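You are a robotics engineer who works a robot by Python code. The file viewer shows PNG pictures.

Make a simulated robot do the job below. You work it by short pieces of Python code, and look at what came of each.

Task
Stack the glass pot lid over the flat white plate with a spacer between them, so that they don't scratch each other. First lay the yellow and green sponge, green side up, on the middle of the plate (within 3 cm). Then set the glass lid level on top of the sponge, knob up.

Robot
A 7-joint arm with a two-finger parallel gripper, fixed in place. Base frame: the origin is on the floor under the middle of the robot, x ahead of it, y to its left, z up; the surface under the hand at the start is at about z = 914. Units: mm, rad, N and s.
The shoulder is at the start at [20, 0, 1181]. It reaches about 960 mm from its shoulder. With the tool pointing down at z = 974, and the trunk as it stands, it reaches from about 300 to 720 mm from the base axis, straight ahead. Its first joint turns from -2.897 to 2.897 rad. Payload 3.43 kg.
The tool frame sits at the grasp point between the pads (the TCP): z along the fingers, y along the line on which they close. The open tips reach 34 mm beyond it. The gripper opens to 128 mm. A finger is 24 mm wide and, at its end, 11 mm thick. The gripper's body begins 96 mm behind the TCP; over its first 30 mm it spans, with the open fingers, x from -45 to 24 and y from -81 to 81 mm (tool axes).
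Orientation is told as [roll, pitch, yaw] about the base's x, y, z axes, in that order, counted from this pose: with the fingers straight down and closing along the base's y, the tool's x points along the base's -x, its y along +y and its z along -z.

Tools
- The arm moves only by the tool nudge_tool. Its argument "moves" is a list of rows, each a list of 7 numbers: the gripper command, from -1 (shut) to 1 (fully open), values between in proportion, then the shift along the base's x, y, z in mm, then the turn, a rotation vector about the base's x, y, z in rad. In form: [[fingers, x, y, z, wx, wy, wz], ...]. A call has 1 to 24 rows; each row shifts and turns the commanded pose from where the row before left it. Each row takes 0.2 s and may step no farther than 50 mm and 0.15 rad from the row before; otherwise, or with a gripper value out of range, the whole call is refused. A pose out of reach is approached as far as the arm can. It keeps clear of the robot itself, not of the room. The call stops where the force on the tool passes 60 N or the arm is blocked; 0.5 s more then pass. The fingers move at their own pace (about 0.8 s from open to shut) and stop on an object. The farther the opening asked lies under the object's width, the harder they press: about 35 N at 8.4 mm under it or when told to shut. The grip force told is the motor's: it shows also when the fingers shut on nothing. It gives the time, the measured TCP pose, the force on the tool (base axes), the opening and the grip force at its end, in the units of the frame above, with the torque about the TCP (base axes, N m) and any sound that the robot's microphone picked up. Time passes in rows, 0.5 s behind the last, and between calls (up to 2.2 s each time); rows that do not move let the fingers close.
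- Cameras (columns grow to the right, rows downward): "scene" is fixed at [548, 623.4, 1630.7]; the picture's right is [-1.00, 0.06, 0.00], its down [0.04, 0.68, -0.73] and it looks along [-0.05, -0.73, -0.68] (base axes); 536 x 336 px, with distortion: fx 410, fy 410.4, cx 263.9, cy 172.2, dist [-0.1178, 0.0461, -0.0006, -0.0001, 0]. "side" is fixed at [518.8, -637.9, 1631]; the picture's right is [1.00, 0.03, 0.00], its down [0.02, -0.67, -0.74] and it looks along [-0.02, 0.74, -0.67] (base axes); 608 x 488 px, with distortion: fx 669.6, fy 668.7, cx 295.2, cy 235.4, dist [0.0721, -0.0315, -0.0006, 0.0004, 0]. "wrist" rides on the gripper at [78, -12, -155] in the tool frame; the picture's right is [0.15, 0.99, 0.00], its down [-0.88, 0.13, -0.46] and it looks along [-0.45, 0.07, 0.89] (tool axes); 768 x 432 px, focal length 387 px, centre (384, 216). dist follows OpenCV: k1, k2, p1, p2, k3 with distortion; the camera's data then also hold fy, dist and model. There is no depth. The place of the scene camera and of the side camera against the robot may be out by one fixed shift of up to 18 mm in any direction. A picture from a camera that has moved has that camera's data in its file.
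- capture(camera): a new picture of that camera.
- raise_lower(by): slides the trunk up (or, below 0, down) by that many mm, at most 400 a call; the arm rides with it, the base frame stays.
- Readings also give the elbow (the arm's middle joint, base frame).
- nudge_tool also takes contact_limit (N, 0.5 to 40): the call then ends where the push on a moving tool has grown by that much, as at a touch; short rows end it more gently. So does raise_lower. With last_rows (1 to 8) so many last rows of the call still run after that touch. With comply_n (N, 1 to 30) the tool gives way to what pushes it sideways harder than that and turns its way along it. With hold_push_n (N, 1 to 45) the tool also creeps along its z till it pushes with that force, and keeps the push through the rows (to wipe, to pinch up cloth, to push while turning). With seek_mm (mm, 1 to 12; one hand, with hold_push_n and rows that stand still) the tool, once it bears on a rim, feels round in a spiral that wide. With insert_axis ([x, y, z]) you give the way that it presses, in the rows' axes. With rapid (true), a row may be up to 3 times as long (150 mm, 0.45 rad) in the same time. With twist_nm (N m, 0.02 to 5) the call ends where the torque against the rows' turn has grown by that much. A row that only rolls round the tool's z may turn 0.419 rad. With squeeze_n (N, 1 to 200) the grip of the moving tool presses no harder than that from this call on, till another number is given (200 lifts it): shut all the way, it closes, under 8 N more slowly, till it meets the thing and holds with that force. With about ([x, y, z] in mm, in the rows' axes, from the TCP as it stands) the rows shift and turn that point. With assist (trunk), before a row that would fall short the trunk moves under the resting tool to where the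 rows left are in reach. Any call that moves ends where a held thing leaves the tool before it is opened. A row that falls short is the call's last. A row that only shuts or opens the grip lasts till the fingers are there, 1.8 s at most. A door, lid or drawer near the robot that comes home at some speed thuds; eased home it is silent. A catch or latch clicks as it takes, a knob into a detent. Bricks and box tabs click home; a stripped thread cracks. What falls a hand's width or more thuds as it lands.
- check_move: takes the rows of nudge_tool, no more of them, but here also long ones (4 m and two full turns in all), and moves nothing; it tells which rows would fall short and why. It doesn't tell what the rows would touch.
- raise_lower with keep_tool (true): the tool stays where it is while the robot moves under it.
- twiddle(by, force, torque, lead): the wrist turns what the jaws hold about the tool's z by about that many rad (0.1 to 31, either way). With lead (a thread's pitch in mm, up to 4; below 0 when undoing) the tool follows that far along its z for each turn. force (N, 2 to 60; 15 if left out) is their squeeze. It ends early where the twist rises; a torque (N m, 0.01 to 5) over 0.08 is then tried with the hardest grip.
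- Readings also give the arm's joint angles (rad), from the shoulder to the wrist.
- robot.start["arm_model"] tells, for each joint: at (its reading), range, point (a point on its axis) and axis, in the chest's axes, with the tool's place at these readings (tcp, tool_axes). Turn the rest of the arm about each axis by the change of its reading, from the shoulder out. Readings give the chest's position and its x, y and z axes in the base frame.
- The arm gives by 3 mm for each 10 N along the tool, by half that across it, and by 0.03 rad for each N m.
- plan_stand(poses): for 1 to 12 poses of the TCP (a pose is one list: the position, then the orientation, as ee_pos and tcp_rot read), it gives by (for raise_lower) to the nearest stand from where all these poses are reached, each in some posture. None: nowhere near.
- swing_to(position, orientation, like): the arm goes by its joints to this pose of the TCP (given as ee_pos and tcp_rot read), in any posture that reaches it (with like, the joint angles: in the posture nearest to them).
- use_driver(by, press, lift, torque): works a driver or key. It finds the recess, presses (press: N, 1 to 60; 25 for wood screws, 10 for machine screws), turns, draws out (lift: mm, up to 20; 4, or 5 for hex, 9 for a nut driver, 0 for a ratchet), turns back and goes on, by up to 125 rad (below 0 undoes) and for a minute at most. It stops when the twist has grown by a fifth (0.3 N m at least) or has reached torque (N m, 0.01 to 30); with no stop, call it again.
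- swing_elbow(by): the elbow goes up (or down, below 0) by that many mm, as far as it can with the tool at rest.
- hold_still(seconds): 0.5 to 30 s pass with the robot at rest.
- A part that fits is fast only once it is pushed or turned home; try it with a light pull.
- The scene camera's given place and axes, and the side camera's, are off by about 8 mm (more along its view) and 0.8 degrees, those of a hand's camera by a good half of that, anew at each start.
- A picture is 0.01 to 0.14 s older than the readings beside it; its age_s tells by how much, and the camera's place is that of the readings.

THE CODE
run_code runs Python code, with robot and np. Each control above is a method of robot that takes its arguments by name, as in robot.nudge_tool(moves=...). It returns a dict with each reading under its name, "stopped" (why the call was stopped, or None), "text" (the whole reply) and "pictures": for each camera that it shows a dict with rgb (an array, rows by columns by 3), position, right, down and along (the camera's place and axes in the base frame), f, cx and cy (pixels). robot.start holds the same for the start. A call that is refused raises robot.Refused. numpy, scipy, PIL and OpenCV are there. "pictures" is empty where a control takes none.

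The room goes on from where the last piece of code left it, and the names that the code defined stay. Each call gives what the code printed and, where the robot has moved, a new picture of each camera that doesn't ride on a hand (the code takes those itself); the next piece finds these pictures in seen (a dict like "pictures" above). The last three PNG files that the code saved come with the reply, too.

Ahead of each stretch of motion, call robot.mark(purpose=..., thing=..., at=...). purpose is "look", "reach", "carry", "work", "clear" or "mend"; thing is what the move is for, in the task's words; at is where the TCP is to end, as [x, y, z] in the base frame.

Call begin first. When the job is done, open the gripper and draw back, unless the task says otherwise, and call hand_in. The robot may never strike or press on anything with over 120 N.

Request:
begin()

```text
The code runs in /workdir/runs/start0.
clock: 0.0
ee_pos: [421.1, -153.8, 1205.8]
tcp_rot: [0.0, 0.0, 0.001]
force: [0.2, 1.2, 0.1]
wrist_torque: [0.02, 0.03, -0.03]
grip_width: 127.9
finger_force: 0.2
joint angles: [0.248, 0.143, -0.131, 1.751, 0.019, 1.25, -0.382]
elbow: [102.4, -23.0, 1529.3]
trunk travel left (down, up): [-245.0, 80.0]
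chest position: [0.2, -0.6, 1180.3]
chest axes: [[1.0, -0.0004, 0.0], [0.0004, 1.0, 0.0], [0.0, 0.0, 1.0]]
at 0 s; pictures: scene, side
```

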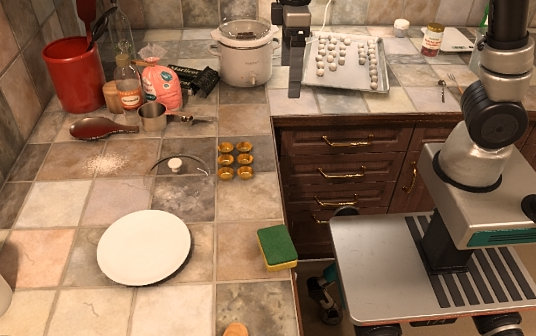

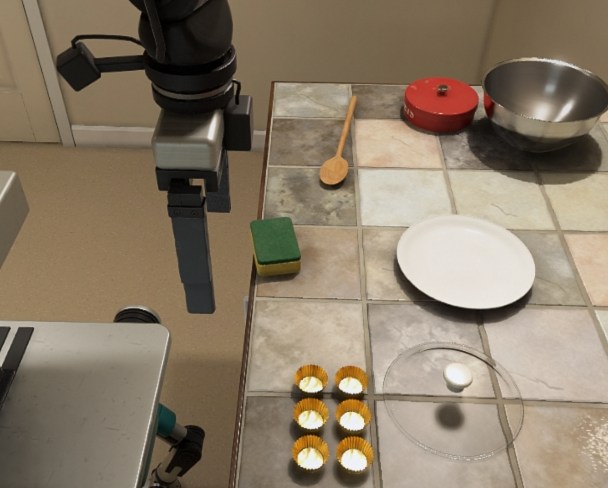

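```python
from PIL import Image
import cv2
print(robot.start.keys())
print(robot.start['text'])
print(robot.start['arm_model'])
P={}
for c in ['scene','side','wrist']:
    r=robot.capture(camera=c)
    P[c]=r['pictures'][c]
    print({k:v for k,v in P[c].items() if k!='rgb'})
def save(p,name,box=None,s=2):
    im=Image.fromarray(np.asarray(p['rgb']).astype(np.uint8))
    if box: im=im.crop(box)
    im=im.resize((int(im.width*s),int(im.height*s)),Image.BICUBIC)
    im.save(name)
save(P['scene'],'a.png',s=3);save(P['side'],'b.png',s=2.5);save(P['wrist'],'c.png',s=2)
```

```text
dict_keys(['stopped', 'text', 'clock', 'ee_pos', 'tcp_rot', 'force', 'wrist_torque', 'grip_width', 'finger_force', 'joint angles', 'elbow', 'trunk travel left (down, up)', 'chest position', 'chest axes', 'pictures', 'arm_model'])
clock: 0.0
ee_pos: [421.1, -153.8, 1205.8]
tcp_rot: [0.0, 0.0, 0.001]
force: [0.2, 1.2, 0.1]
wrist_torque: [0.02, 0.03, -0.03]
grip_width: 127.9
finger_force: 0.2
joint angles: [0.248, 0.143, -0.131, 1.751, 0.019, 1.25, -0.382]
elbow: [102.4, -23.0, 1529.3]
trunk travel left (down, up): [-245.0, 80.0]
chest position: [0.2, -0.6, 1180.3]
chest axes: [[1.0, -0.0004, 0.0], [0.0004, 1.0, 0.0], [0.0, 0.0, 1.0]]
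{'at': [0.24766, 0.14242, -0.1302, 1.75004, 0.01955, 1.25035, -0.38258], 'range': [[-2.86234, 2.86234], [-1.46608, 2.05949], [-2.56563, 2.56563], [0.03491, 2.56563], [-2.86234, 2.86234], [-2.00713, 2.00713], [-3.00197, 3.00197]], 'point': [[20.0, 0.0, -150.0], [20.0, 0.0, 0.0], [34.9, -3.8, 106.9], [102.6, -25.7, 351.3], [212.0, -69.0, 350.2], [421.6, -153.4, 275.2], [421.6, -153.4, 205.2]], 'axis': [[0.0, 0.0, -1.0], [0.2452, 0.9695, 0.0], [0.1376, -0.0348, 0.9899], [0.3677, 0.9297, -0.0184], [0.8804, -0.3545, -0.3149], [0.3735, 0.9276, 0.0001], [0.0001, 0.0001, -1.0]], 'slides': [False, False, False, False, False, False, False], 'tcp': [421.6, -153.3, 24.2], 'tool_axes': [[-1.0, 0.0003, -0.0001], [0.0003, 1.0, 0.0001], [0.0001, 0.0001, -1.0]]}
{'position': array([ 548. ,  623.4, 1630.7]), 'right': array([-0.998 ,  0.0626,  0.    ]), 'down': array([ 0.0428,  0.6829, -0.7293]), 'along': array([-0.0457, -0.7279, -0.6842]), 'f': 410.0, 'cx': 263.9, 'cy': 172.2, 'fy': 410.4, 'dist': array([-1.178e-01,  4.610e-02, -6.000e-04, -1.000e-04,  0.000e+00]), 'model': 'radial', 'age_s': 0.105}
{'position': array([ 518.8, -637.9, 1631. ]), 'right': array([0.9996, 0.0276, 0.    ]), 'down': array([ 0.0186, -0.674 , -0.7385]), 'along': array([-0.0204,  0.7382, -0.6743]), 'f': 669.6, 'cx': 295.2, 'cy': 235.4, 'fy': 668.7, 'dist': array([ 0.0721, -0.0315, -0.0006,  0.0004,  0.    ]), 'model': 'radial', 'age_s': 0.108}
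{'position': array([ 344.8, -167.7, 1360.6]), 'right': array([-1.452e-01,  9.894e-01, -5.000e-04]), 'down': array([0.8809, 0.1296, 0.4552]), 'along': array([ 0.4505,  0.0656, -0.8904]), 'f': 387.3, 'cx': 384.0, 'cy': 216.0, 'age_s': 0.119}
at 0 s; pictures: a.png, b.png, c.png
```

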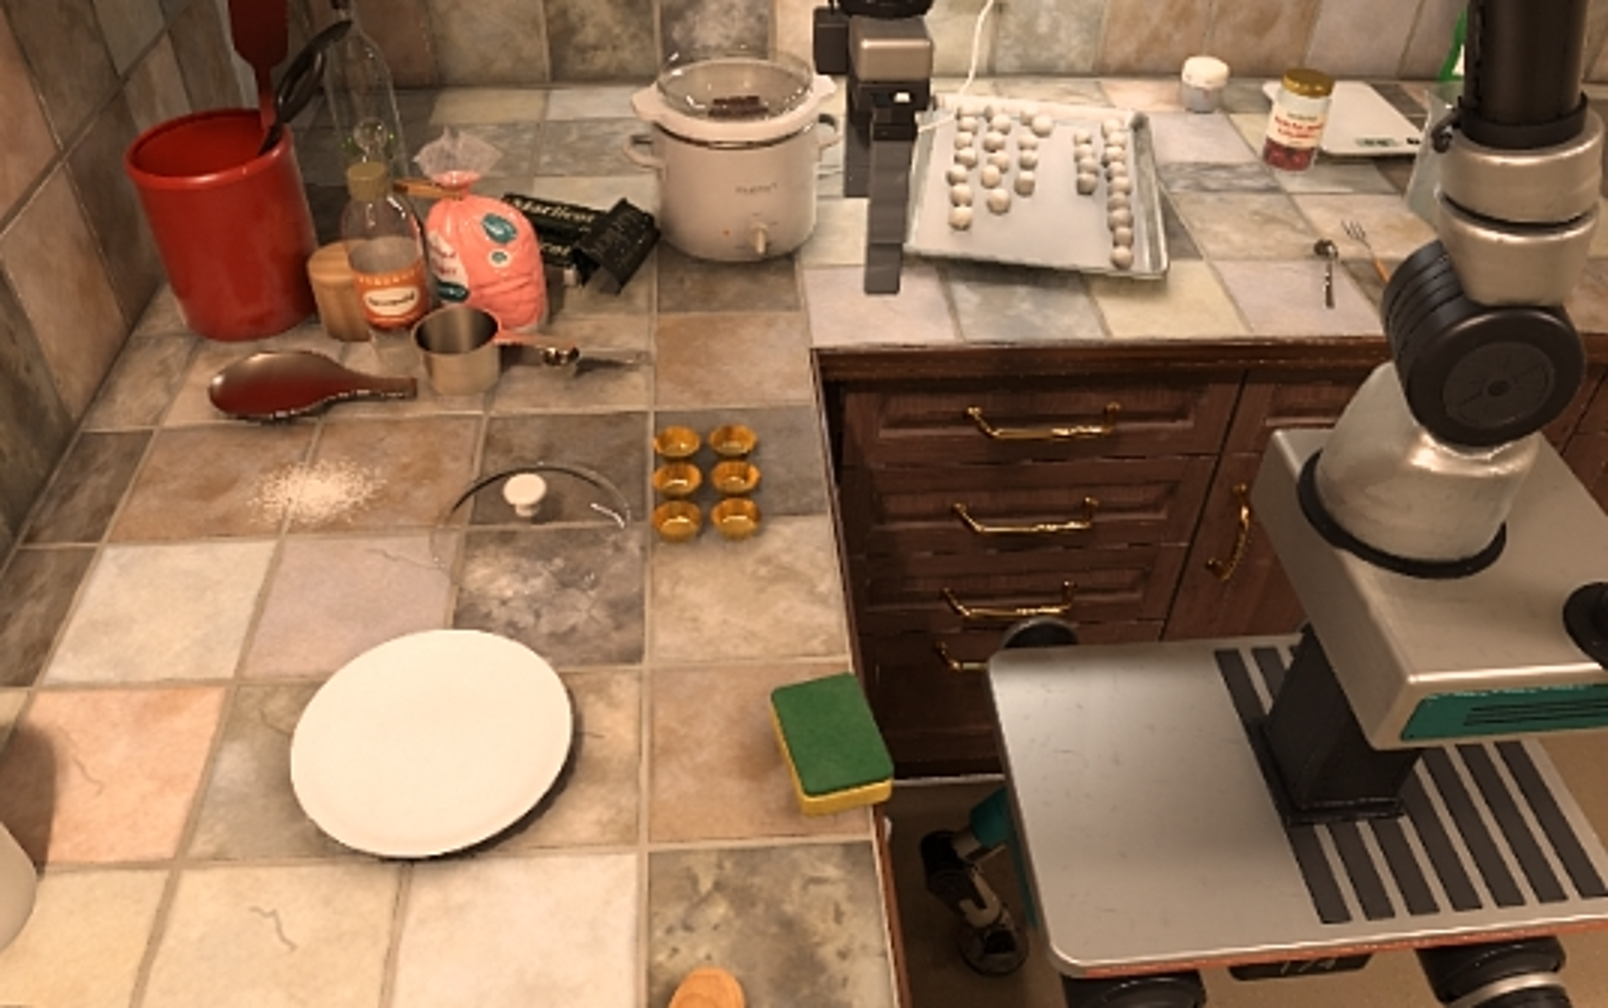

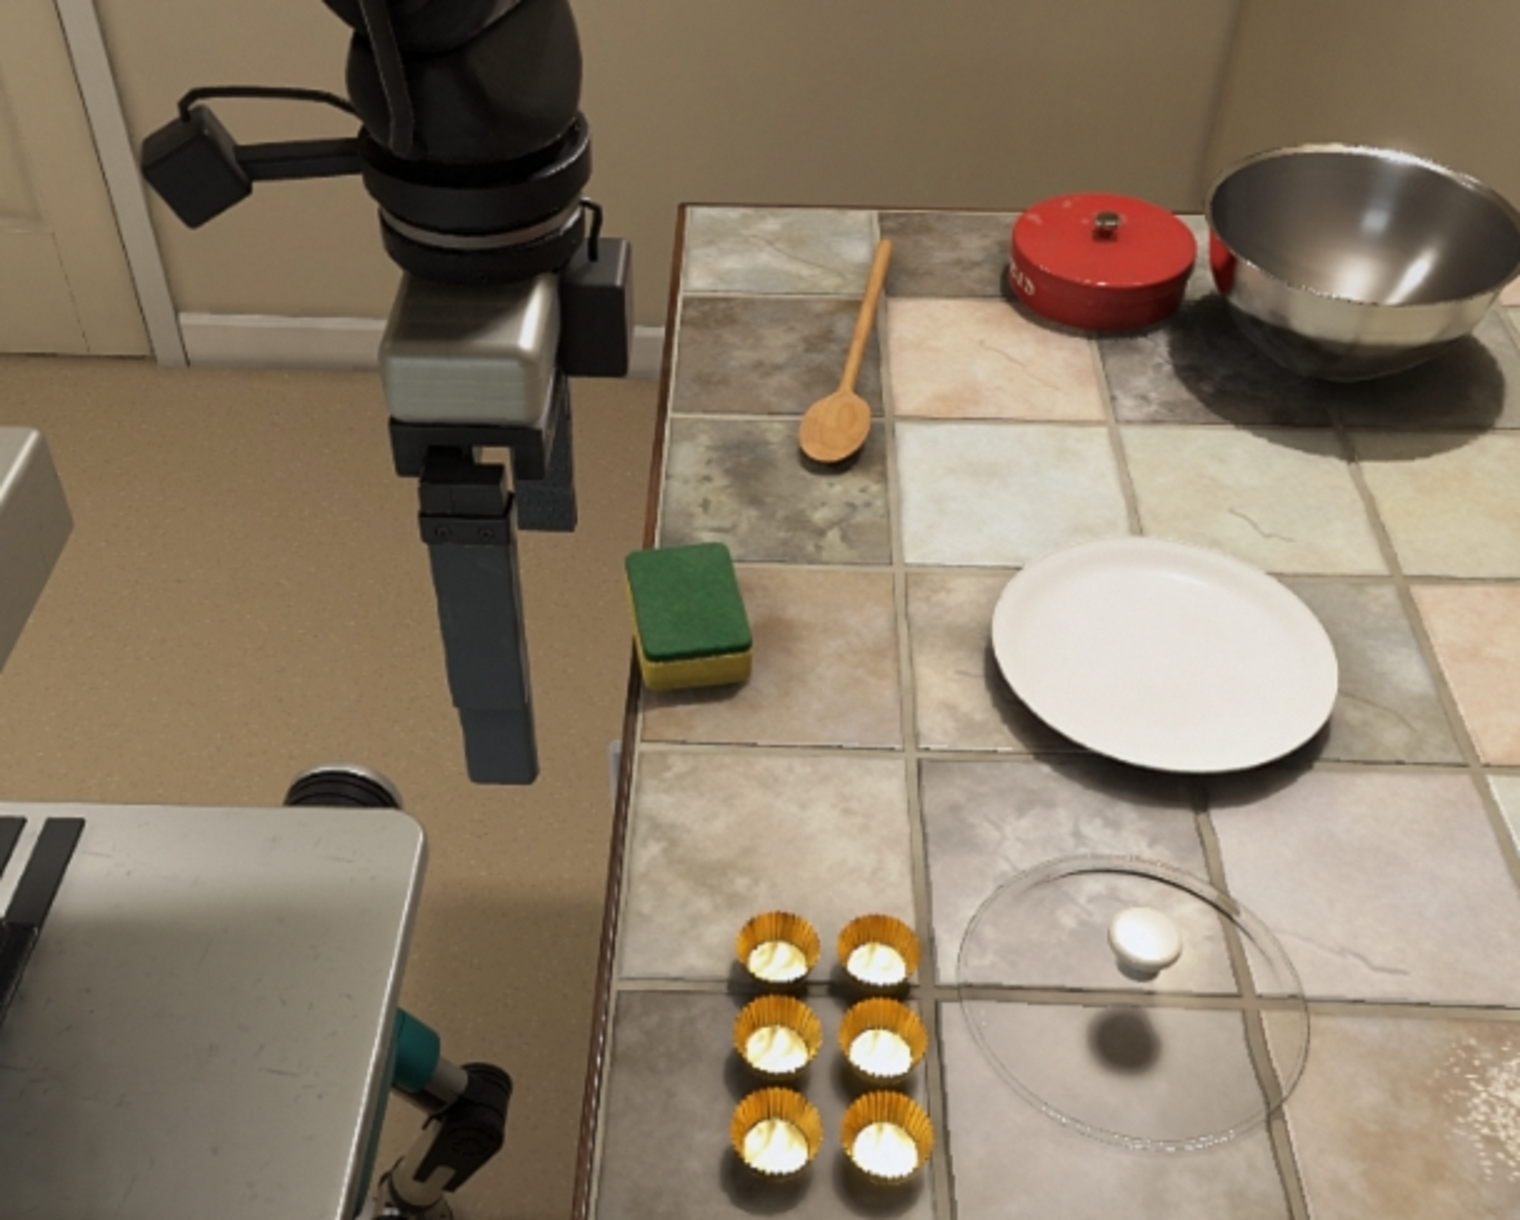

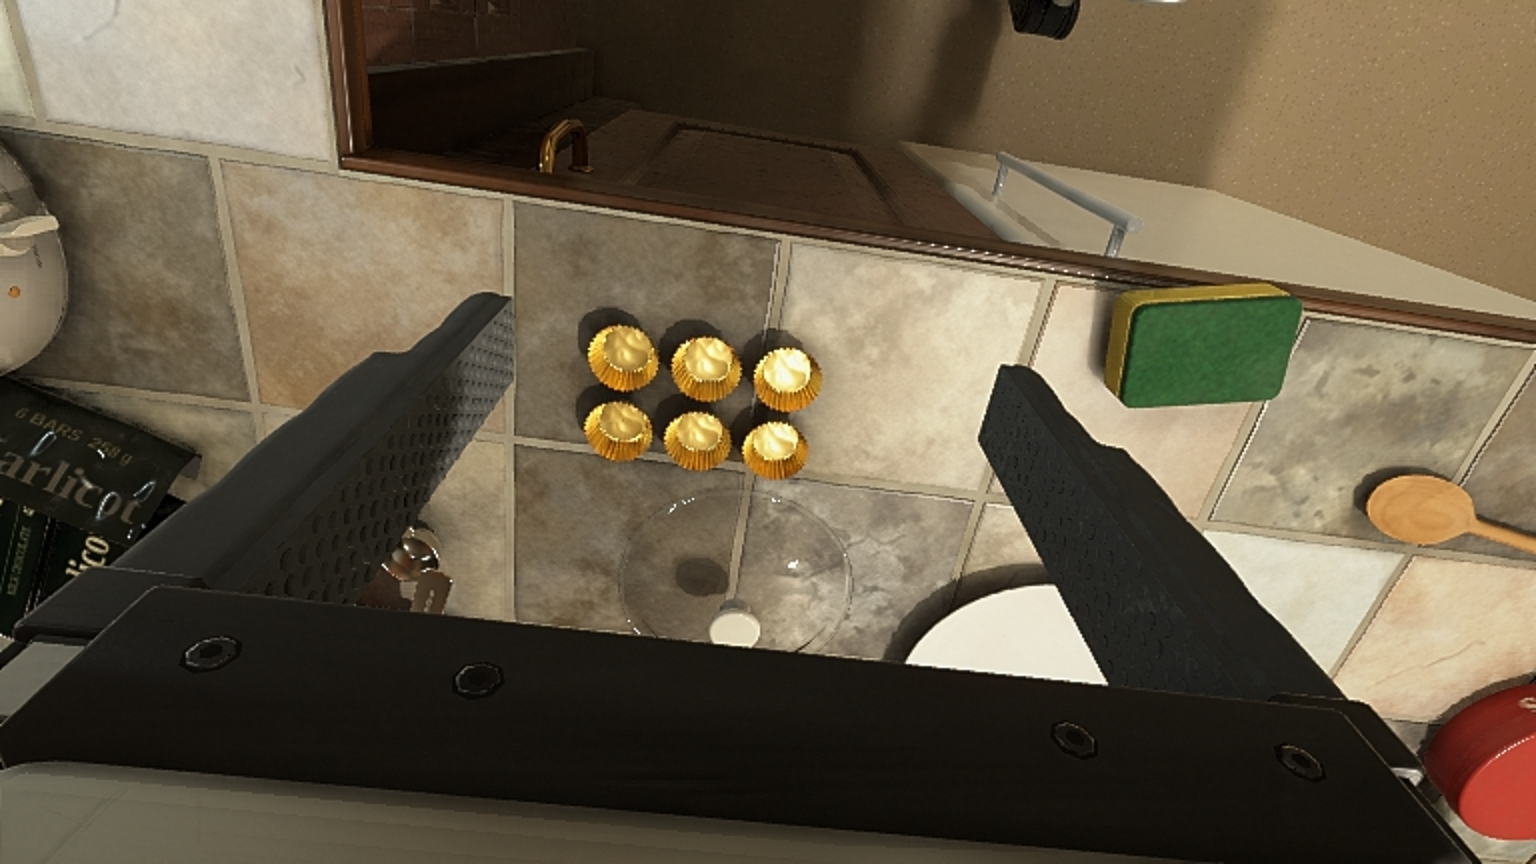

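```python
from PIL import ImageDraw
def ray(p,uv):
    K=np.array([[p['f'],0,p['cx']],[0,p.get('fy',p['f']),p['cy']],[0,0,1.]])
    d=np.array(p.get('dist',np.zeros(5)),float)
    n=cv2.undistortPoints(np.array([[uv]],float),K,d)[0,0]
    v=n[0]*np.array(p['right'])+n[1]*np.array(p['down'])+np.array(p['along'])
    return np.array(p['position'],float),v/np.linalg.norm(v)
def onz(p,uv,z):
    o,v=ray(p,uv); return o+v*(z-o[2])/v[2]
def proj(p,X):
    X=np.atleast_2d(np.array(X,float))-p['position']
    R=np.array([p['right'],p['down'],p['along']])
    K=np.array([[p['f'],0,p['cx']],[0,p.get('fy',p['f']),p['cy']],[0,0,1.]])
    d=np.array(p.get('dist',np.zeros(5)),float)
    return cv2.projectPoints((X@R.T).reshape(-1,1,3),np.zeros(3),np.zeros(3),K,d)[0].reshape(-1,2)
def tri(obs):
    A=np.zeros((3,3));b=np.zeros(3);rs=[]
    for p,uv in obs:
        o,v=ray(p,uv);M=np.eye(3)-np.outer(v,v);A+=M;b+=M@o;rs.append((o,M))
    X=np.linalg.solve(A,b)
    return X,[round(float(np.linalg.norm(M@(X-o))),1) for o,M in rs]
def crop(p,box,s,name,step=10,pts=None,gamma=1):
    a=np.asarray(p['rgb']).astype(float)
    a=(255*(a/255)**gamma).astype(np.uint8)
    im=Image.fromarray(a).crop(box)
    im=im.resize((im.width*s,im.height*s),Image.BICUBIC)
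    d=ImageDraw.Draw(im)
    for u in range((box[0]//step+1)*step,box[2],step):
        x=(u-box[0]+.5)*s; d.line([x,0,x,8],fill='cyan'); d.text((x+2,8),str(u),fill='cyan')
    for v in range((box[1]//step+1)*step,box[3],step):
        y=(v-box[1]+.5)*s; d.line([0,y,8,y],fill='cyan'); d.text((10,y-5),str(v),fill='cyan')
    if pts is not None:
        for u,v in pts:
            x=(u-box[0]+.5)*s;y=(v-box[1]+.5)*s
            d.ellipse([x-2,y-2,x+2,y+2],fill='magenta')
    im.save(name)
np.set_printoptions(precision=1,suppress=True)
crop(P['scene'],(80,125,310,300),6,'a.png')
crop(P['side'],(230,150,560,480),4,'b.png',step=20)
crop(P['wrist'],(230,80,730,350),3,'c.png',step=20)
```

```text
at 0 s; pictures: a.png, b.png, c.png
```

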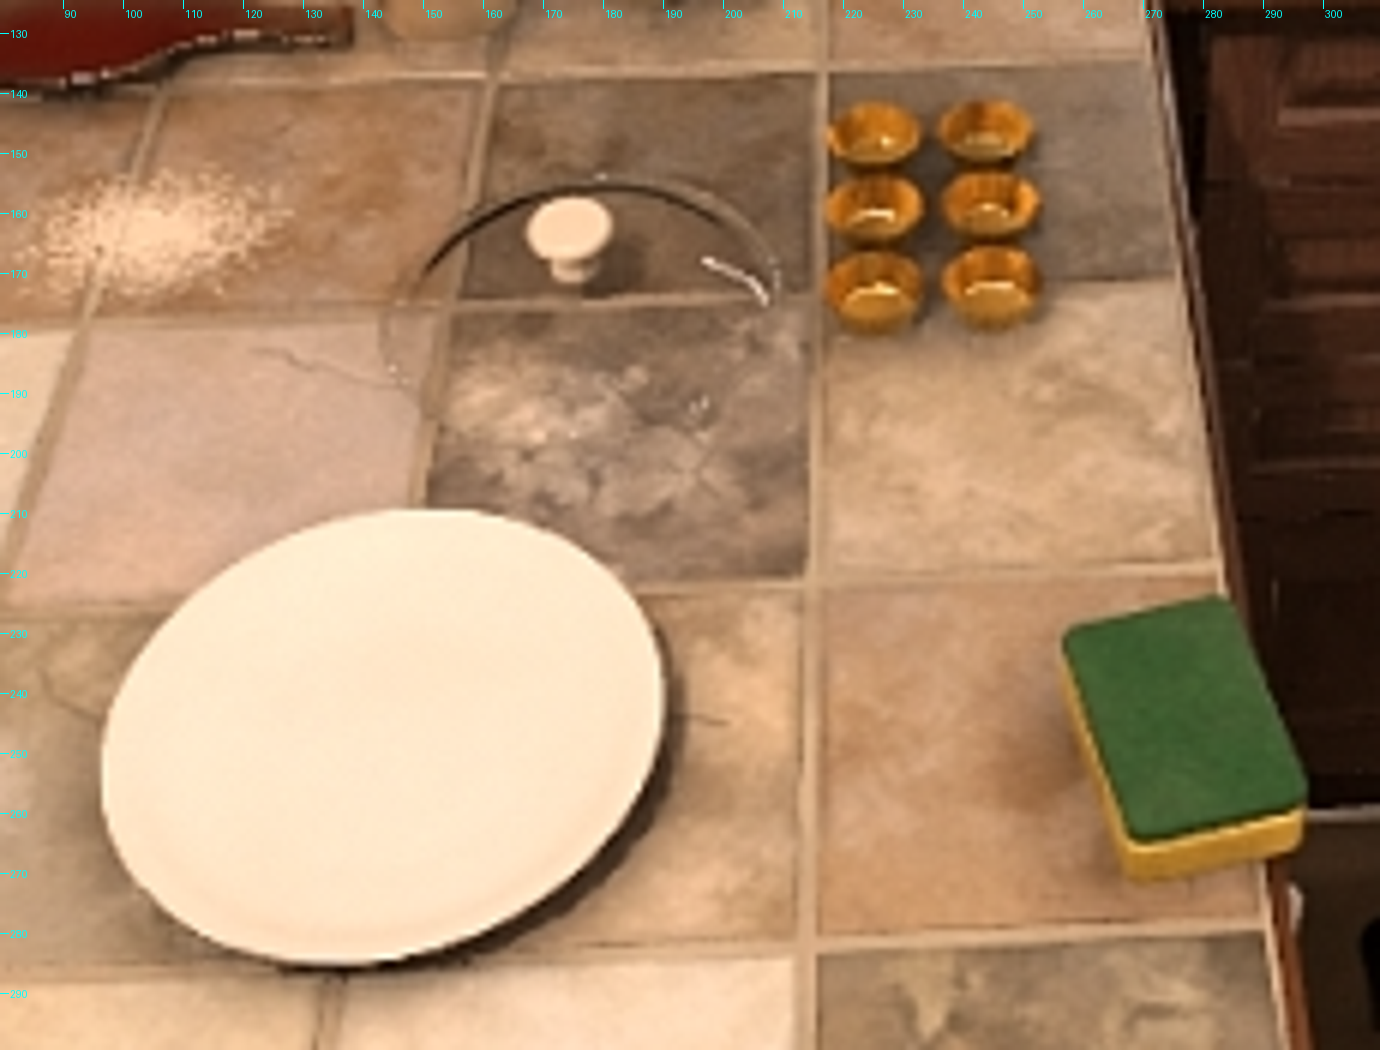

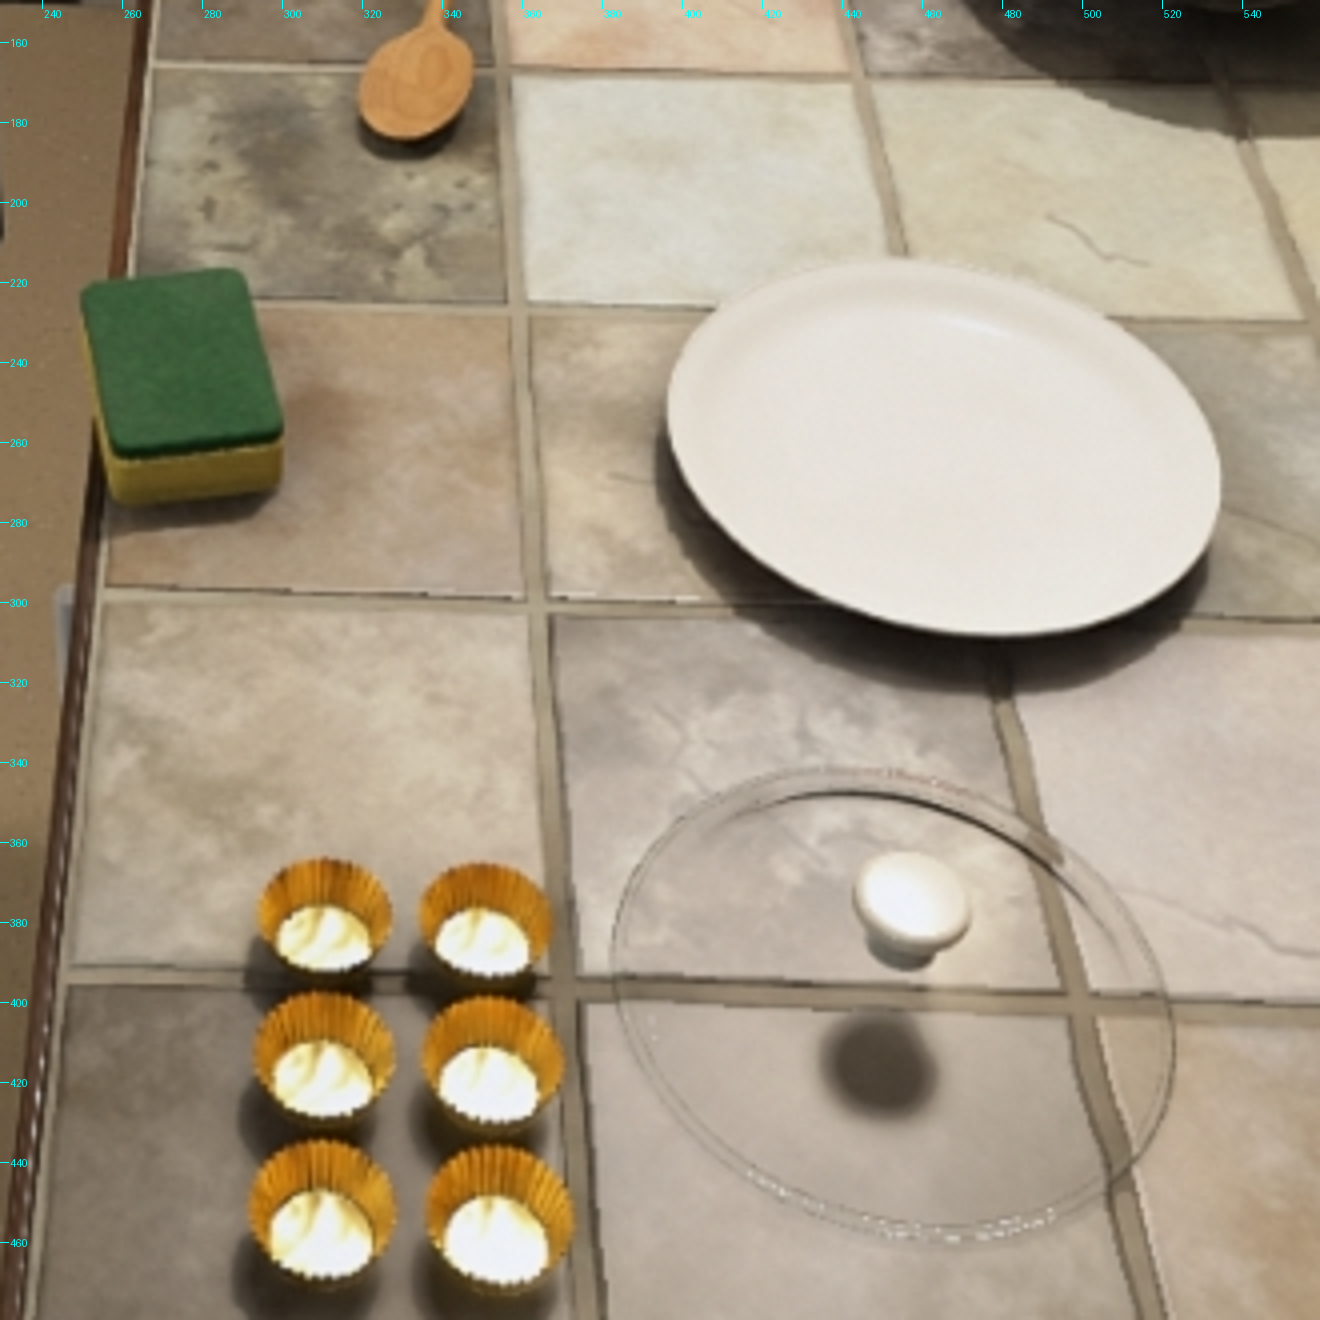

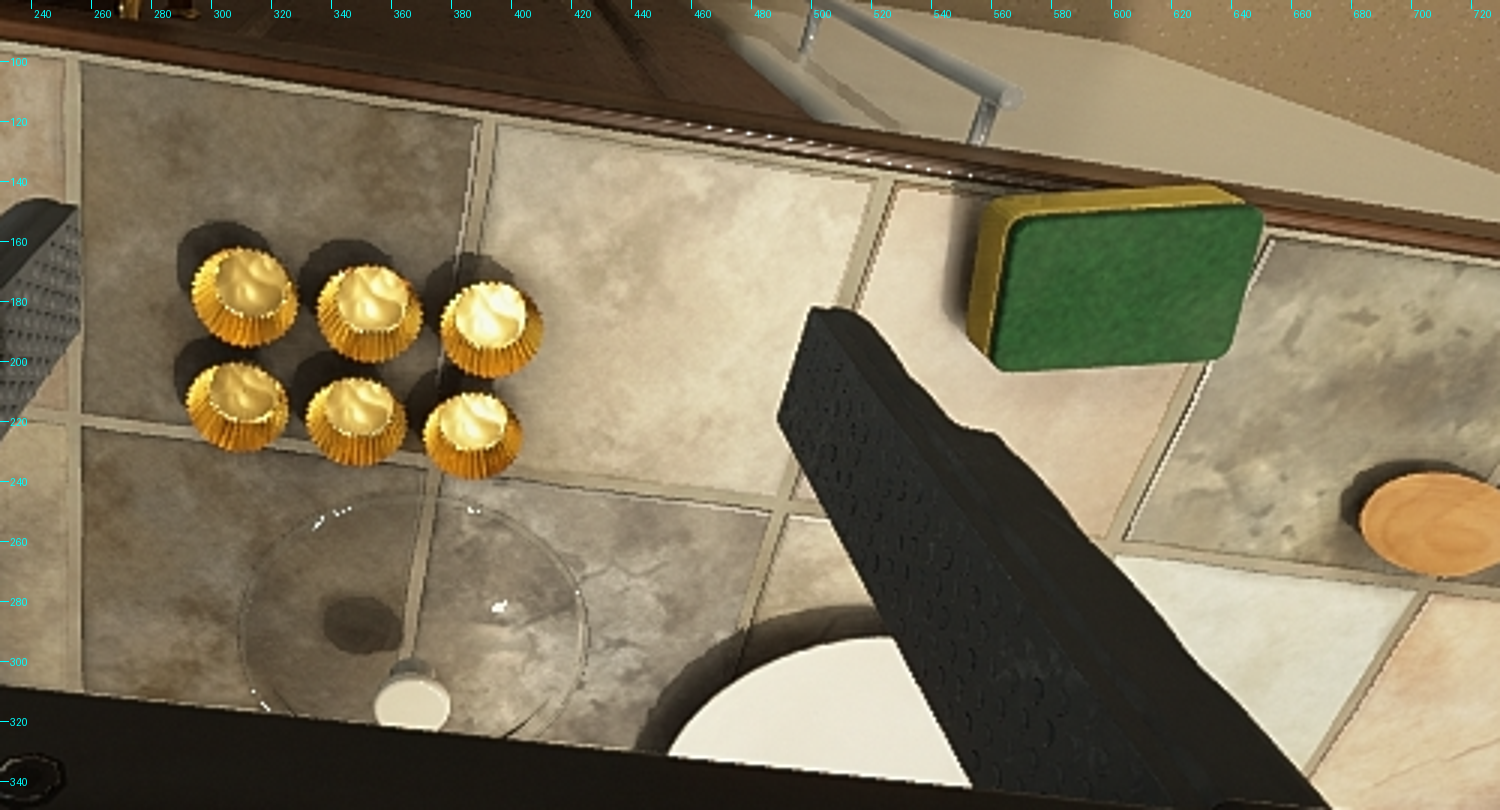

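```python
def cc(box,s): return lambda x,y:(box[0]+x/s-.5,box[1]+y/s-.5)
a=cc((80,125),6);b=cc((230,150),4);c=cc((230,80),3)
A3=cc((0,0),3);B25=cc((0,0),2.5)
obs={
'B':{'scene':a(812,583),'side':b(538,606),'wrist':c(782,505)},
'C':{'scene':a(806,946),'side':b(518,309),'wrist':c(1116,546)},
'D':{'side':b(502,71),'wrist':c(1428,586)},
'E':{'scene':a(821,66),'wrist':c(73,417)},
'A':{'scene':a(817,298),'side':b(565,987),'wrist':c(434,464)},
'F':{'scene':a(446,310),'side':b(1078,1003)},
'G':{'scene':a(1222,568),'side':b(100,594),'wrist':c(888,178)},
'H':{'scene':a(1180,280),'side':b(63,976),'wrist':c(490,119)},
'knob':{'scene':a(570,226),'side':b(913,897),'wrist':c(412,708)},
}
for k,o in obs.items():
    print(k,tri([(P[n],uv) for n,uv in o.items()]),[ (n,onz(P[n],uv,914)[:2]) for n,uv in o.items()])
tip={'side':[((421.1,-228.8,1171.8),B25(502.5,783)),((433.1,-89.8,1171.8),B25(577,531))],
     'scene':[((421.1,-78.8,1171.8),A3(882,293)),((433.1,-217.8,1171.8),A3(845,197))]}
for n,l in tip.items():
    for X,uv in l: print(n,proj(P[n],X),uv)
for X in [(409.1,-89.8,1171.8),(433.1,-89.8,1171.8),(409.1,-217.8,1171.8),(433.1,-217.8,1171.8)]:
    print(proj(P['wrist'],X))
print(c(812,307),c(777,418),c(77,205),c(80,325))
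```

```text
B (array([608.4,  16.5, 907.2]), [14.1, 8.2, 6.2]) [('scene', array([621.6,  17.7])), ('side', array([599.4,  10.3])), ('wrist', array([597.7,  14.2]))]
C (array([607.2, 176.1, 908.8]), [13.9, 7.4, 6.7]) [('scene', array([620.4, 175.8])), ('side', array([599.2, 170.5])), ('wrist', array([596.8, 171.8]))]
D (array([598.1, 327.3, 914.2]), [1.8, 1.8]) [('side', array([598.8, 330.5])), ('wrist', array([596.9, 325.1]))]
E (array([ 619.2, -311.9,  896.2]), [9.5, 9.5]) [('scene', array([ 625. , -298.9])), ('wrist', array([ 599. , -301.6]))]
A (array([ 610.1, -143.9,  905.4]), [14.0, 9.2, 5.1]) [('scene', array([ 623.1, -139.5])), ('side', array([ 599.9, -149.4])), ('wrist', array([ 599.4, -143.8]))]
F (array([ 771.4, -143.8,  908.7]), [10.9, 10.9]) [('scene', array([ 781.1, -141.8])), ('side', array([ 758.1, -149.6]))]
G (array([451.4,  16. , 908.4]), [14.0, 9.7, 4.5]) [('scene', array([466.1,  19.8])), ('side', array([442.2,  11.7])), ('wrist', array([445.8,  14.9]))]
H (array([ 452.4, -145.2,  907.8]), [15.6, 10.6, 5.8]) [('scene', array([ 468.5, -141. ])), ('side', array([ 442.5, -149.8])), ('wrist', array([ 445.7, -142.9]))]
knob (array([ 710.6, -139.9,  953.7]), [12.1, 7.6, 5.0]) [('scene', array([ 733.1, -192.4])), ('side', array([ 713.6, -111.7])), ('wrist', array([ 739.3, -135.9]))]
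side [[200.8 302.6]] (200.5, 312.7)
side [[229.2 205.6]] (230.3, 211.9)
scene [[304.5  98.3]] (293.5, 97.16666666666667)
scene [[291.   65.3]] (281.1666666666667, 65.16666666666667)
[[513.9 179.2]]
[[501.  219.5]]
[[266.5 144.5]]
[[266.1 188.3]]
(500.1666666666667, 181.83333333333331) (488.5, 218.83333333333334) (255.16666666666666, 147.83333333333331) (256.1666666666667, 187.83333333333331)
at 0 s; pictures: none, as the robot has not moved
```

```python
from scipy.spatial.transform import Rotation as Ro
from scipy.optimize import least_squares
def corr(p,x):
    R=np.array([p['right'],p['down'],p['along']]).T
    R2=R@Ro.from_rotvec(x[3:6]).as_matrix()
    q=dict(p);q['position']=p['position']+R@x[:3];q['right'],q['down'],q['along']=R2.T
    return q
views={n:(n,P[n]) for n in P}
known=[(n,X,uv) for n,l in tip.items() for X,uv in l]
known+=[('wrist',(421.1,-89.8,1171.8),np.mean([c(812,307),c(777,418)],0)),('wrist',(421.1,-217.8,1171.8),np.mean([c(77,205),c(80,325)],0))]
cams=['scene','side','wrist']
def bundle():
    keys=list(obs)
    X0=[tri([(views[n][1],uv) for n,uv in obs[k].items()])[0] for k in keys]
    def f(x):
        r=[];C={n:x[6*i:6*i+6] for i,n in enumerate(cams)}
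        sh=x[18:21];zt=x[21]
        for n in cams:
            p=P[n];R=np.array([p['right'],p['down'],p['along']]).T
            if n=='wrist': r+=list(C[n][:3]/3)+list(C[n][3:]/.006)
            else: r+=list((R@C[n][:3]-sh)/6)+list(C[n][3:]/.01)
        r+=list(sh/8)+[(zt-914)/3]
        V={v:corr(p,C[n]) for v,(n,p) in views.items()}
        for i,k in enumerate(keys):
            X=x[22+3*i:25+3*i]
            for v,uv in obs[k].items(): r+=list((proj(V[v],X)[0]-uv)/.7)
            if len(k)==1: r.append((X[2]-zt)/.5)
        for v,X,uv in known: r+=list((proj(V[v],X)[0]-uv)/1.2)
        return np.array(r)
    s=least_squares(f,np.r_[np.zeros(21),914,np.ravel(X0)],x_scale='jac')
    x=s.x
    print('cost',s.cost,'n',len(s.fun),'z',x[21],'max',np.abs(s.fun).max())
    C={n:x[6*i:6*i+6] for i,n in enumerate(cams)}
    for n in cams: print(n,C[n][:3],np.degrees(C[n][3:]))
    for i,k in enumerate(keys): print(k,x[22+3*i:25+3*i])
    return C
obs.pop('G');obs.pop('H')
C=bundle()
Q={n:corr(P[n],C[n]) for n in cams}
# sponge top outline
def green(p,box):
    im=np.asarray(p['rgb']).astype(int)
    m=((im[...,1]>im[...,0]+12)&(im[...,1]>im[...,2]+10)).astype(np.uint8)
    M=np.zeros_like(m);M[box[1]:box[3],box[0]:box[2]]=m[box[1]:box[3],box[0]:box[2]]
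    cs,_=cv2.findContours(M,cv2.RETR_EXTERNAL,cv2.CHAIN_APPROX_NONE)
    return max(cs,key=cv2.contourArea)[:,0].astype(float)
G={'scene':green(P['scene'],(250,215,305,275)),'side':green(P['side'],(240,210,310,280)),'wrist':green(P['wrist'],(545,135,660,210))}
for z in [940,945,950]:
    for n in cams:
        pts=np.array([onz(Q[n],uv,z)[:2] for uv in G[n]],np.float32)
        print(z,n,[np.round(e,1) for e in cv2.minAreaRect(pts)])
def circ(pts):
    pts=np.array(pts)[:,:2];A=np.c_[2*pts,np.ones(len(pts))];s=np.linalg.lstsq(A,(pts**2).sum(1),rcond=None)[0]
    r=np.sqrt(s[2]+s[0]**2+s[1]**2);return np.r_[s[:2],r,np.std(np.linalg.norm(pts-s[:2],axis=1))]
pl={'scene':[a(*e) for e in [(430,508),(666,700),(340,965),(101,765),(600,568),(200,600),(150,893),(580,865)]],
'side':[b(*e) for e in [(667,405),(890,257),(1221,480),(1000,635),(1110,320),(740,547),(720,305),(1180,577)]]}
for z in [925,930,935,940]:
    for n in pl: print('plate',z,n,circ([onz(Q[n],uv,z) for uv in pl[n]]))
ld={'side':[b(*e) for e in [(611,960),(850,767),(1175,1040),(950,1245),(750,1185),(1060,850),(680,820),(1130,1170)]],
'wrist':[c(*e) for e in [(238,630),(420,494),(589,635),(315,522),(265,710),(530,730),(560,555)]],
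'scene':[a(*e) for e in [(380,340),(610,174),(781,290),(450,230),(740,215)]]}
for z in [914,918,922,926]:
    for n in ld: print('lid',z,n,circ([onz(Q[n],uv,z) for uv in ld[n]]))
crop(P['side'],(420,345,500,410),14,'a.png')
crop(P['scene'],(150,145,200,185),20,'b.png')
crop(P['wrist'],(340,285,400,330),16,'c.png')
```

```text
cost 7.410386344434231 n 76 z 912.4145153898605 max 1.5984330273044323
scene [11.7  7.3 -8.2] [ 0.2  0.7 -0.3]
side [-4.8 -9.7 14. ] [-0.2  0.2 -0.3]
wrist [ 4.8 -0.4 -2.2] [-0.1  0.3  0.1]
B [598.3  23.6 912.4]
C [597.8 183.3 912.4]
D [597.8 339.9 912.5]
E [ 599.1 -295.   912.4]
A [ 599.1 -135.8  912.4]
F [ 757.1 -135.3  912.4]
knob [ 698.9 -132.   959.7]
940 scene [array([465.8, 114.6]), array([61.1, 91.5]), np.float64(12.6)]
940 side [array([465.9, 119.3]), array([63.2, 96.5]), np.float64(11.6)]
940 wrist [array([468.6, 118.1]), array([64.3, 94.9]), np.float64(11.7)]
945 scene [array([466.4, 118.4]), array([60.7, 90.8]), np.float64(12.6)]
945 side [array([466.3, 113.9]), array([62.8, 95.8]), np.float64(11.6)]
945 wrist [array([467.1, 114.8]), array([63.5, 93.8]), np.float64(11.7)]
950 scene [array([466.9, 122.2]), array([60.3, 90.2]), np.float64(12.6)]
950 side [array([466.6, 108.6]), array([62.3, 95.1]), np.float64(11.6)]
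950 wrist [array([465.6, 111.4]), array([62.7, 92.7]), np.float64(11.7)]
plate 925 scene [748.9  90.8  99.6   1.1]
plate 925 side [750.4 104.3 100.8   0.4]
plate 930 scene [747.4  94.6  98.9   1.1]
plate 930 side [748.7  99.2 100.1   0.4]
plate 935 scene [745.9  98.5  98.2   1.1]
plate 935 side [747.   94.   99.4   0.4]
plate 940 scene [744.4 102.3  97.5   1.1]
plate 940 side [745.3  88.9  98.7   0.4]
lid 914 side [ 698.6 -133.3   85.5    0.6]
lid 914 wrist [ 698.3 -132.9   83.7    1.9]
lid 914 scene [ 698.2 -133.4   84.5    1.5]
lid 918 side [ 697.6 -136.1   85.     0.6]
lid 918 wrist [ 695.2 -133.2   83.     1.9]
lid 918 scene [ 697.3 -129.1   84.1    1.5]
lid 922 side [ 696.5 -138.8   84.5    0.6]
lid 922 wrist [ 692.  -133.5   82.2    1.9]
lid 922 scene [ 696.4 -124.8   83.6    1.5]
lid 926 side [ 695.5 -141.5   84.1    0.6]
lid 926 wrist [ 688.8 -133.7   81.5    1.8]
lid 926 scene [ 695.5 -120.5   83.1    1.5]
at 0 s; pictures: a.png, b.png, c.png
```

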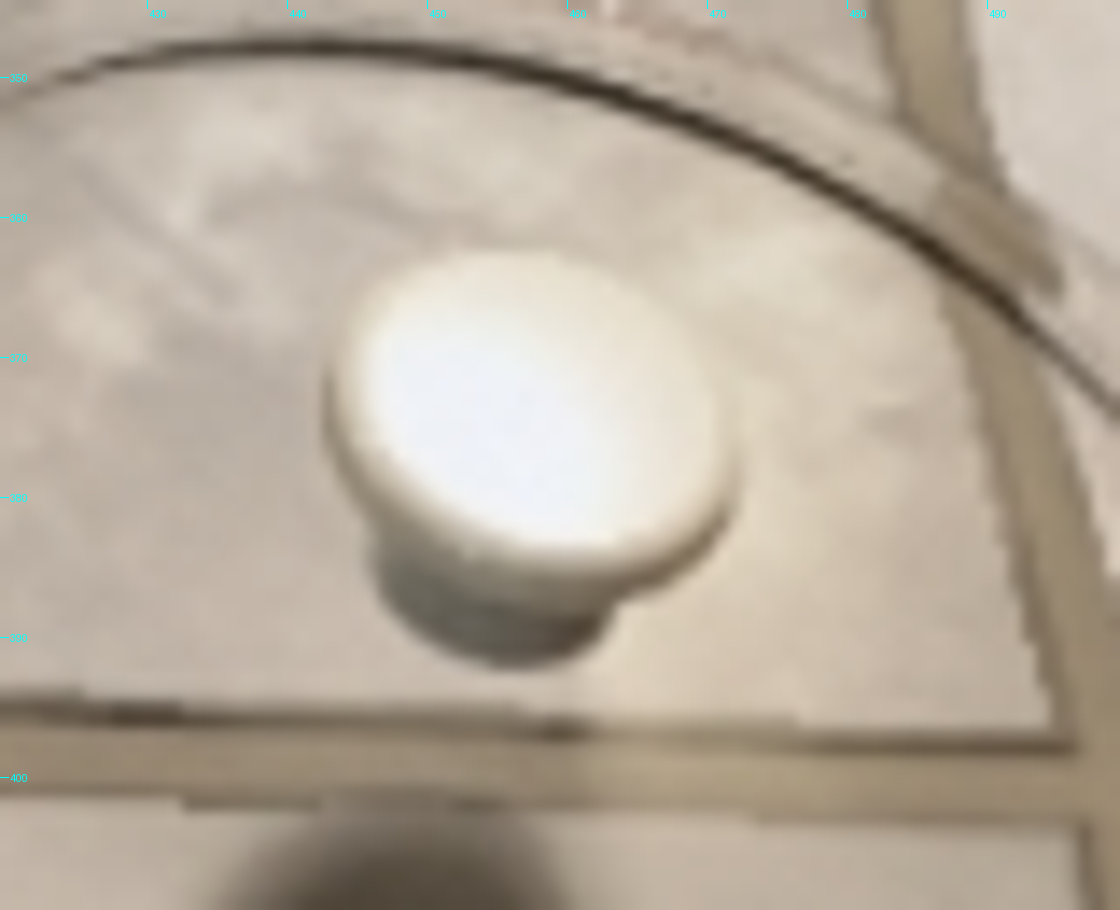

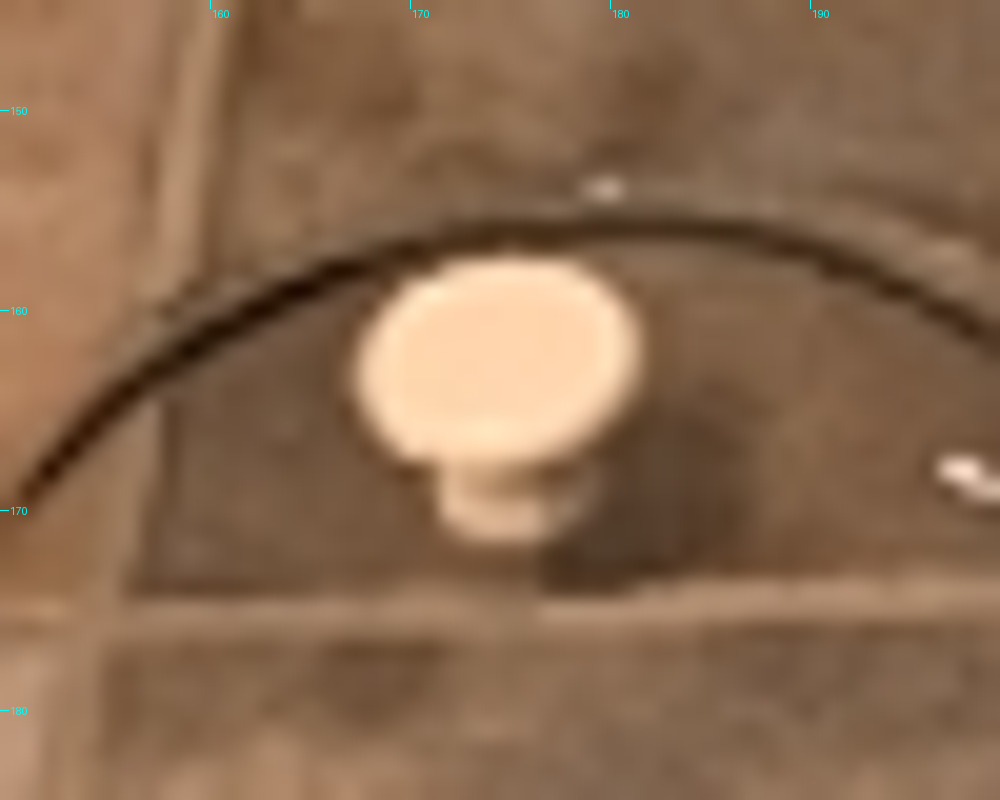

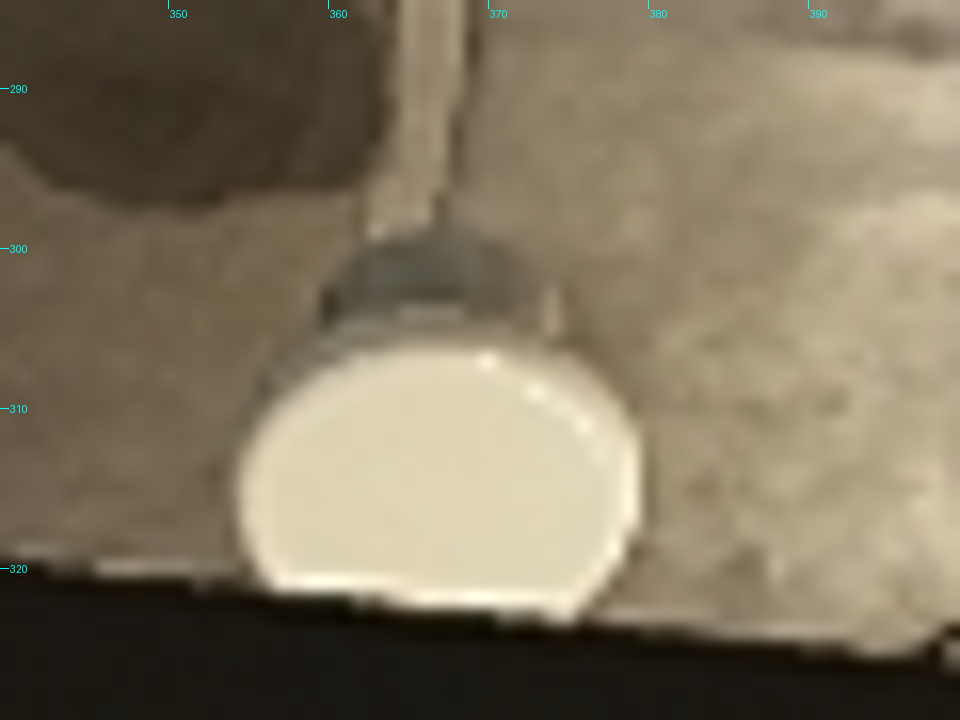

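```python
R0=np.diag([-1.,1,-1])
def Rm(rpy): return Ro.from_euler('xyz',rpy)
def tz(rpy): return Rm(rpy).as_matrix()@np.array([0,0,-1.])
state=dict(robot.start)
def gcmd(w): return float(np.clip(w/64-1,-1,1))
def path(wps,rpy,g0,g1=None,vmax=40,blend=40,n=None,start=None,rot0=None):
    p0=np.array(state['ee_pos'] if start is None else start,float)
    r0=Rm(state['tcp_rot'] if rot0 is None else rot0)
    W=[p0]+[np.array(w,float) for w in wps]
    pts=[W[0]]
    for i in range(1,len(W)-1):
        d0=W[i-1]-W[i];d1=W[i+1]-W[i];l0=np.linalg.norm(d0);l1=np.linalg.norm(d1)
        A=W[i]+d0/l0*min(blend,l0*.5);B=W[i]+d1/l1*min(blend,l1*.5)
        for t in np.linspace(0,1,15): pts.append((1-t)**2*A+2*t*(1-t)*W[i]+t*t*B)
    pts.append(W[-1]);pts=np.array(pts)
    s=np.r_[0,np.cumsum(np.linalg.norm(np.diff(pts,axis=0),axis=1))]
    rv=np.zeros(3) if rpy is None else (Rm(rpy)*r0.inv()).as_rotvec()
    if n is None: n=int(min(24,max(3,np.ceil(1.57*s[-1]/vmax),np.ceil(1.57*np.linalg.norm(rv)/.12))))
    u=(1-np.cos(np.linspace(0,np.pi,n+1)))/2
    X=np.array([np.interp(u*s[-1],s,pts[:,k]) for k in range(3)]).T
    g1=g0 if g1 is None else g1
    return [[float(g0+(g1-g0)*u[i+1])]+[float(e) for e in X[i+1]-X[i]]+[float(e) for e in rv*(u[i+1]-u[i])] for i in range(n)]
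def go(rows,**k):
    global state
    r=robot.nudge_tool(moves=rows,**k);state=r;print(r['text']);return r
rs=[0,-0.26,np.radians(11.7)]
Ts=np.array([466.5,116,932.5])-24*tz(rs)
Tp=np.array([747.3,96.6,937.5])-24*tz(rs)
rl=[0,-0.26,0.0]
Tl=np.array([698.7,-132.5,956])-24*tz(rl)
Tl2=np.array([747.3,96.6,980])-24*tz(rl)
up=np.array([0,0,1.])
print(Ts,Tp,Tl,Tl2)
seq=[(Ts+70*up,rs),(Ts,rs),(Ts+70*up,rs),(Tp+65*up,rs),(Tp,rs),(Tp+90*up,rs),(Tl+60*up,rl),(Tl,rl),(Tl+80*up,rl),(Tl2+55*up,rl),(Tl2,rl),(Tl2+120*up-[60,0,0],rl)]
rows=[];p=np.array(state['ee_pos']);r=state['tcp_rot']
for q,rr in seq:
    rows.append([1]+list(map(float,q-p))+list(map(float,(Rm(rr)*Rm(r).inv()).as_rotvec())));p=q;r=rr
print(robot.check_move(moves=rows)['text'])
```

```text
[460.5 114.7 955.7] [741.3  95.3 960.7] [ 692.5 -132.5  979.2] [ 741.1   96.6 1003.2]
every row is in reach
at 0 s; pictures: scene, side
```

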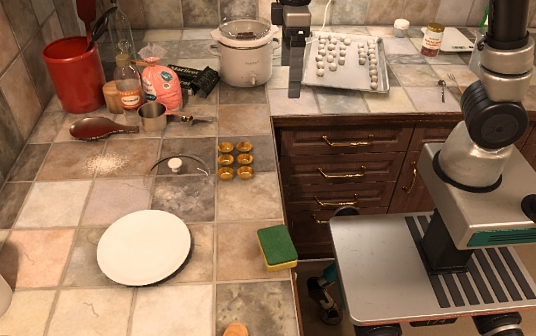

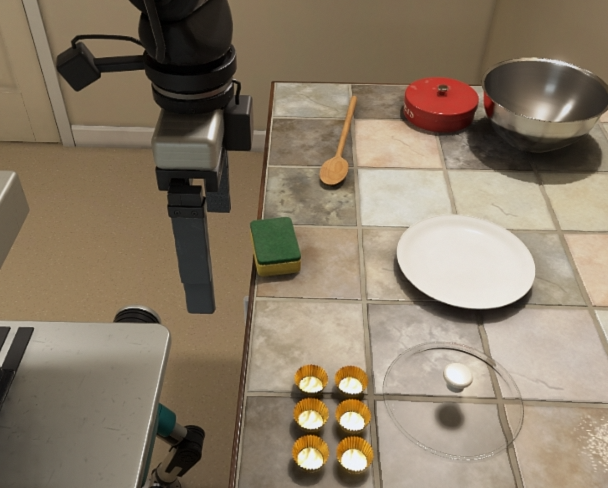

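```python
robot.mark(purpose='reach',thing='yellow and green sponge',at=[float(e) for e in Ts])
pre=Ts-55*tz(rs)
r=go(path([Ts-130*tz(rs),pre],rs,1,1,vmax=45,blend=70))
def shots():
    return {n:robot.capture(camera=n)['pictures'][n] for n in cams}
P1=shots();S1=dict(state)
Q1={n:corr(P1[n],C[n]) for n in cams}
def rect(cx,cy,z,w,l,ang):
    u=np.array([np.cos(ang),np.sin(ang),0]);v=np.array([-np.sin(ang),np.cos(ang),0])
    return [np.array([cx,cy,z])+i*w/2*u+j*l/2*v for i in(-1,0,1) for j in(-1,0,1)]
def tips(s):
    R=Rm(s['tcp_rot']).as_matrix()@R0;w=s['grip_width']/2
    return [np.array(s['ee_pos'])+R@[i*11,j*w,34] for i in(-1,1) for j in(-1,1)]
X=rect(466.5,116,943,63,94,np.radians(11.7))+tips(state)
crop(P1['wrist'],(0,0,768,432),2,'c.png',step=50,pts=proj(Q1['wrist'],X))
crop(P1['side'],(200,120,360,300),6,'b.png',step=20,pts=proj(Q1['side'],X))
crop(P1['scene'],(230,170,330,290),8,'a.png',step=20,pts=proj(Q1['scene'],X))
```

```text
clock: 3.0
ee_pos: [447.2, 112.9, 1009.4]
tcp_rot: [0.002, -0.256, 0.199]
force: [-0.4, -0.3, 0.4]
wrist_torque: [0.0, 0.01, -0.03]
grip_width: 127.9
finger_force: 0.0
joint angles: [-0.164, 0.307, 0.117, 2.204, -0.138, 0.379, 0.194]
elbow: [158.9, 26.5, 1513.2]
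joints allow a turn about the tool's z of: [4.014, -4.014]
trunk travel left (down, up): [-245.0, 80.0]
chest position: [0.3, -0.6, 1180.3]
chest axes: [[1.0, 0.0, -0.0001], [0.0, 1.0, 0.0], [0.0001, 0.0, 1.0]]
at 3 s; pictures: scene, side, c.png, b.png, a.png
```

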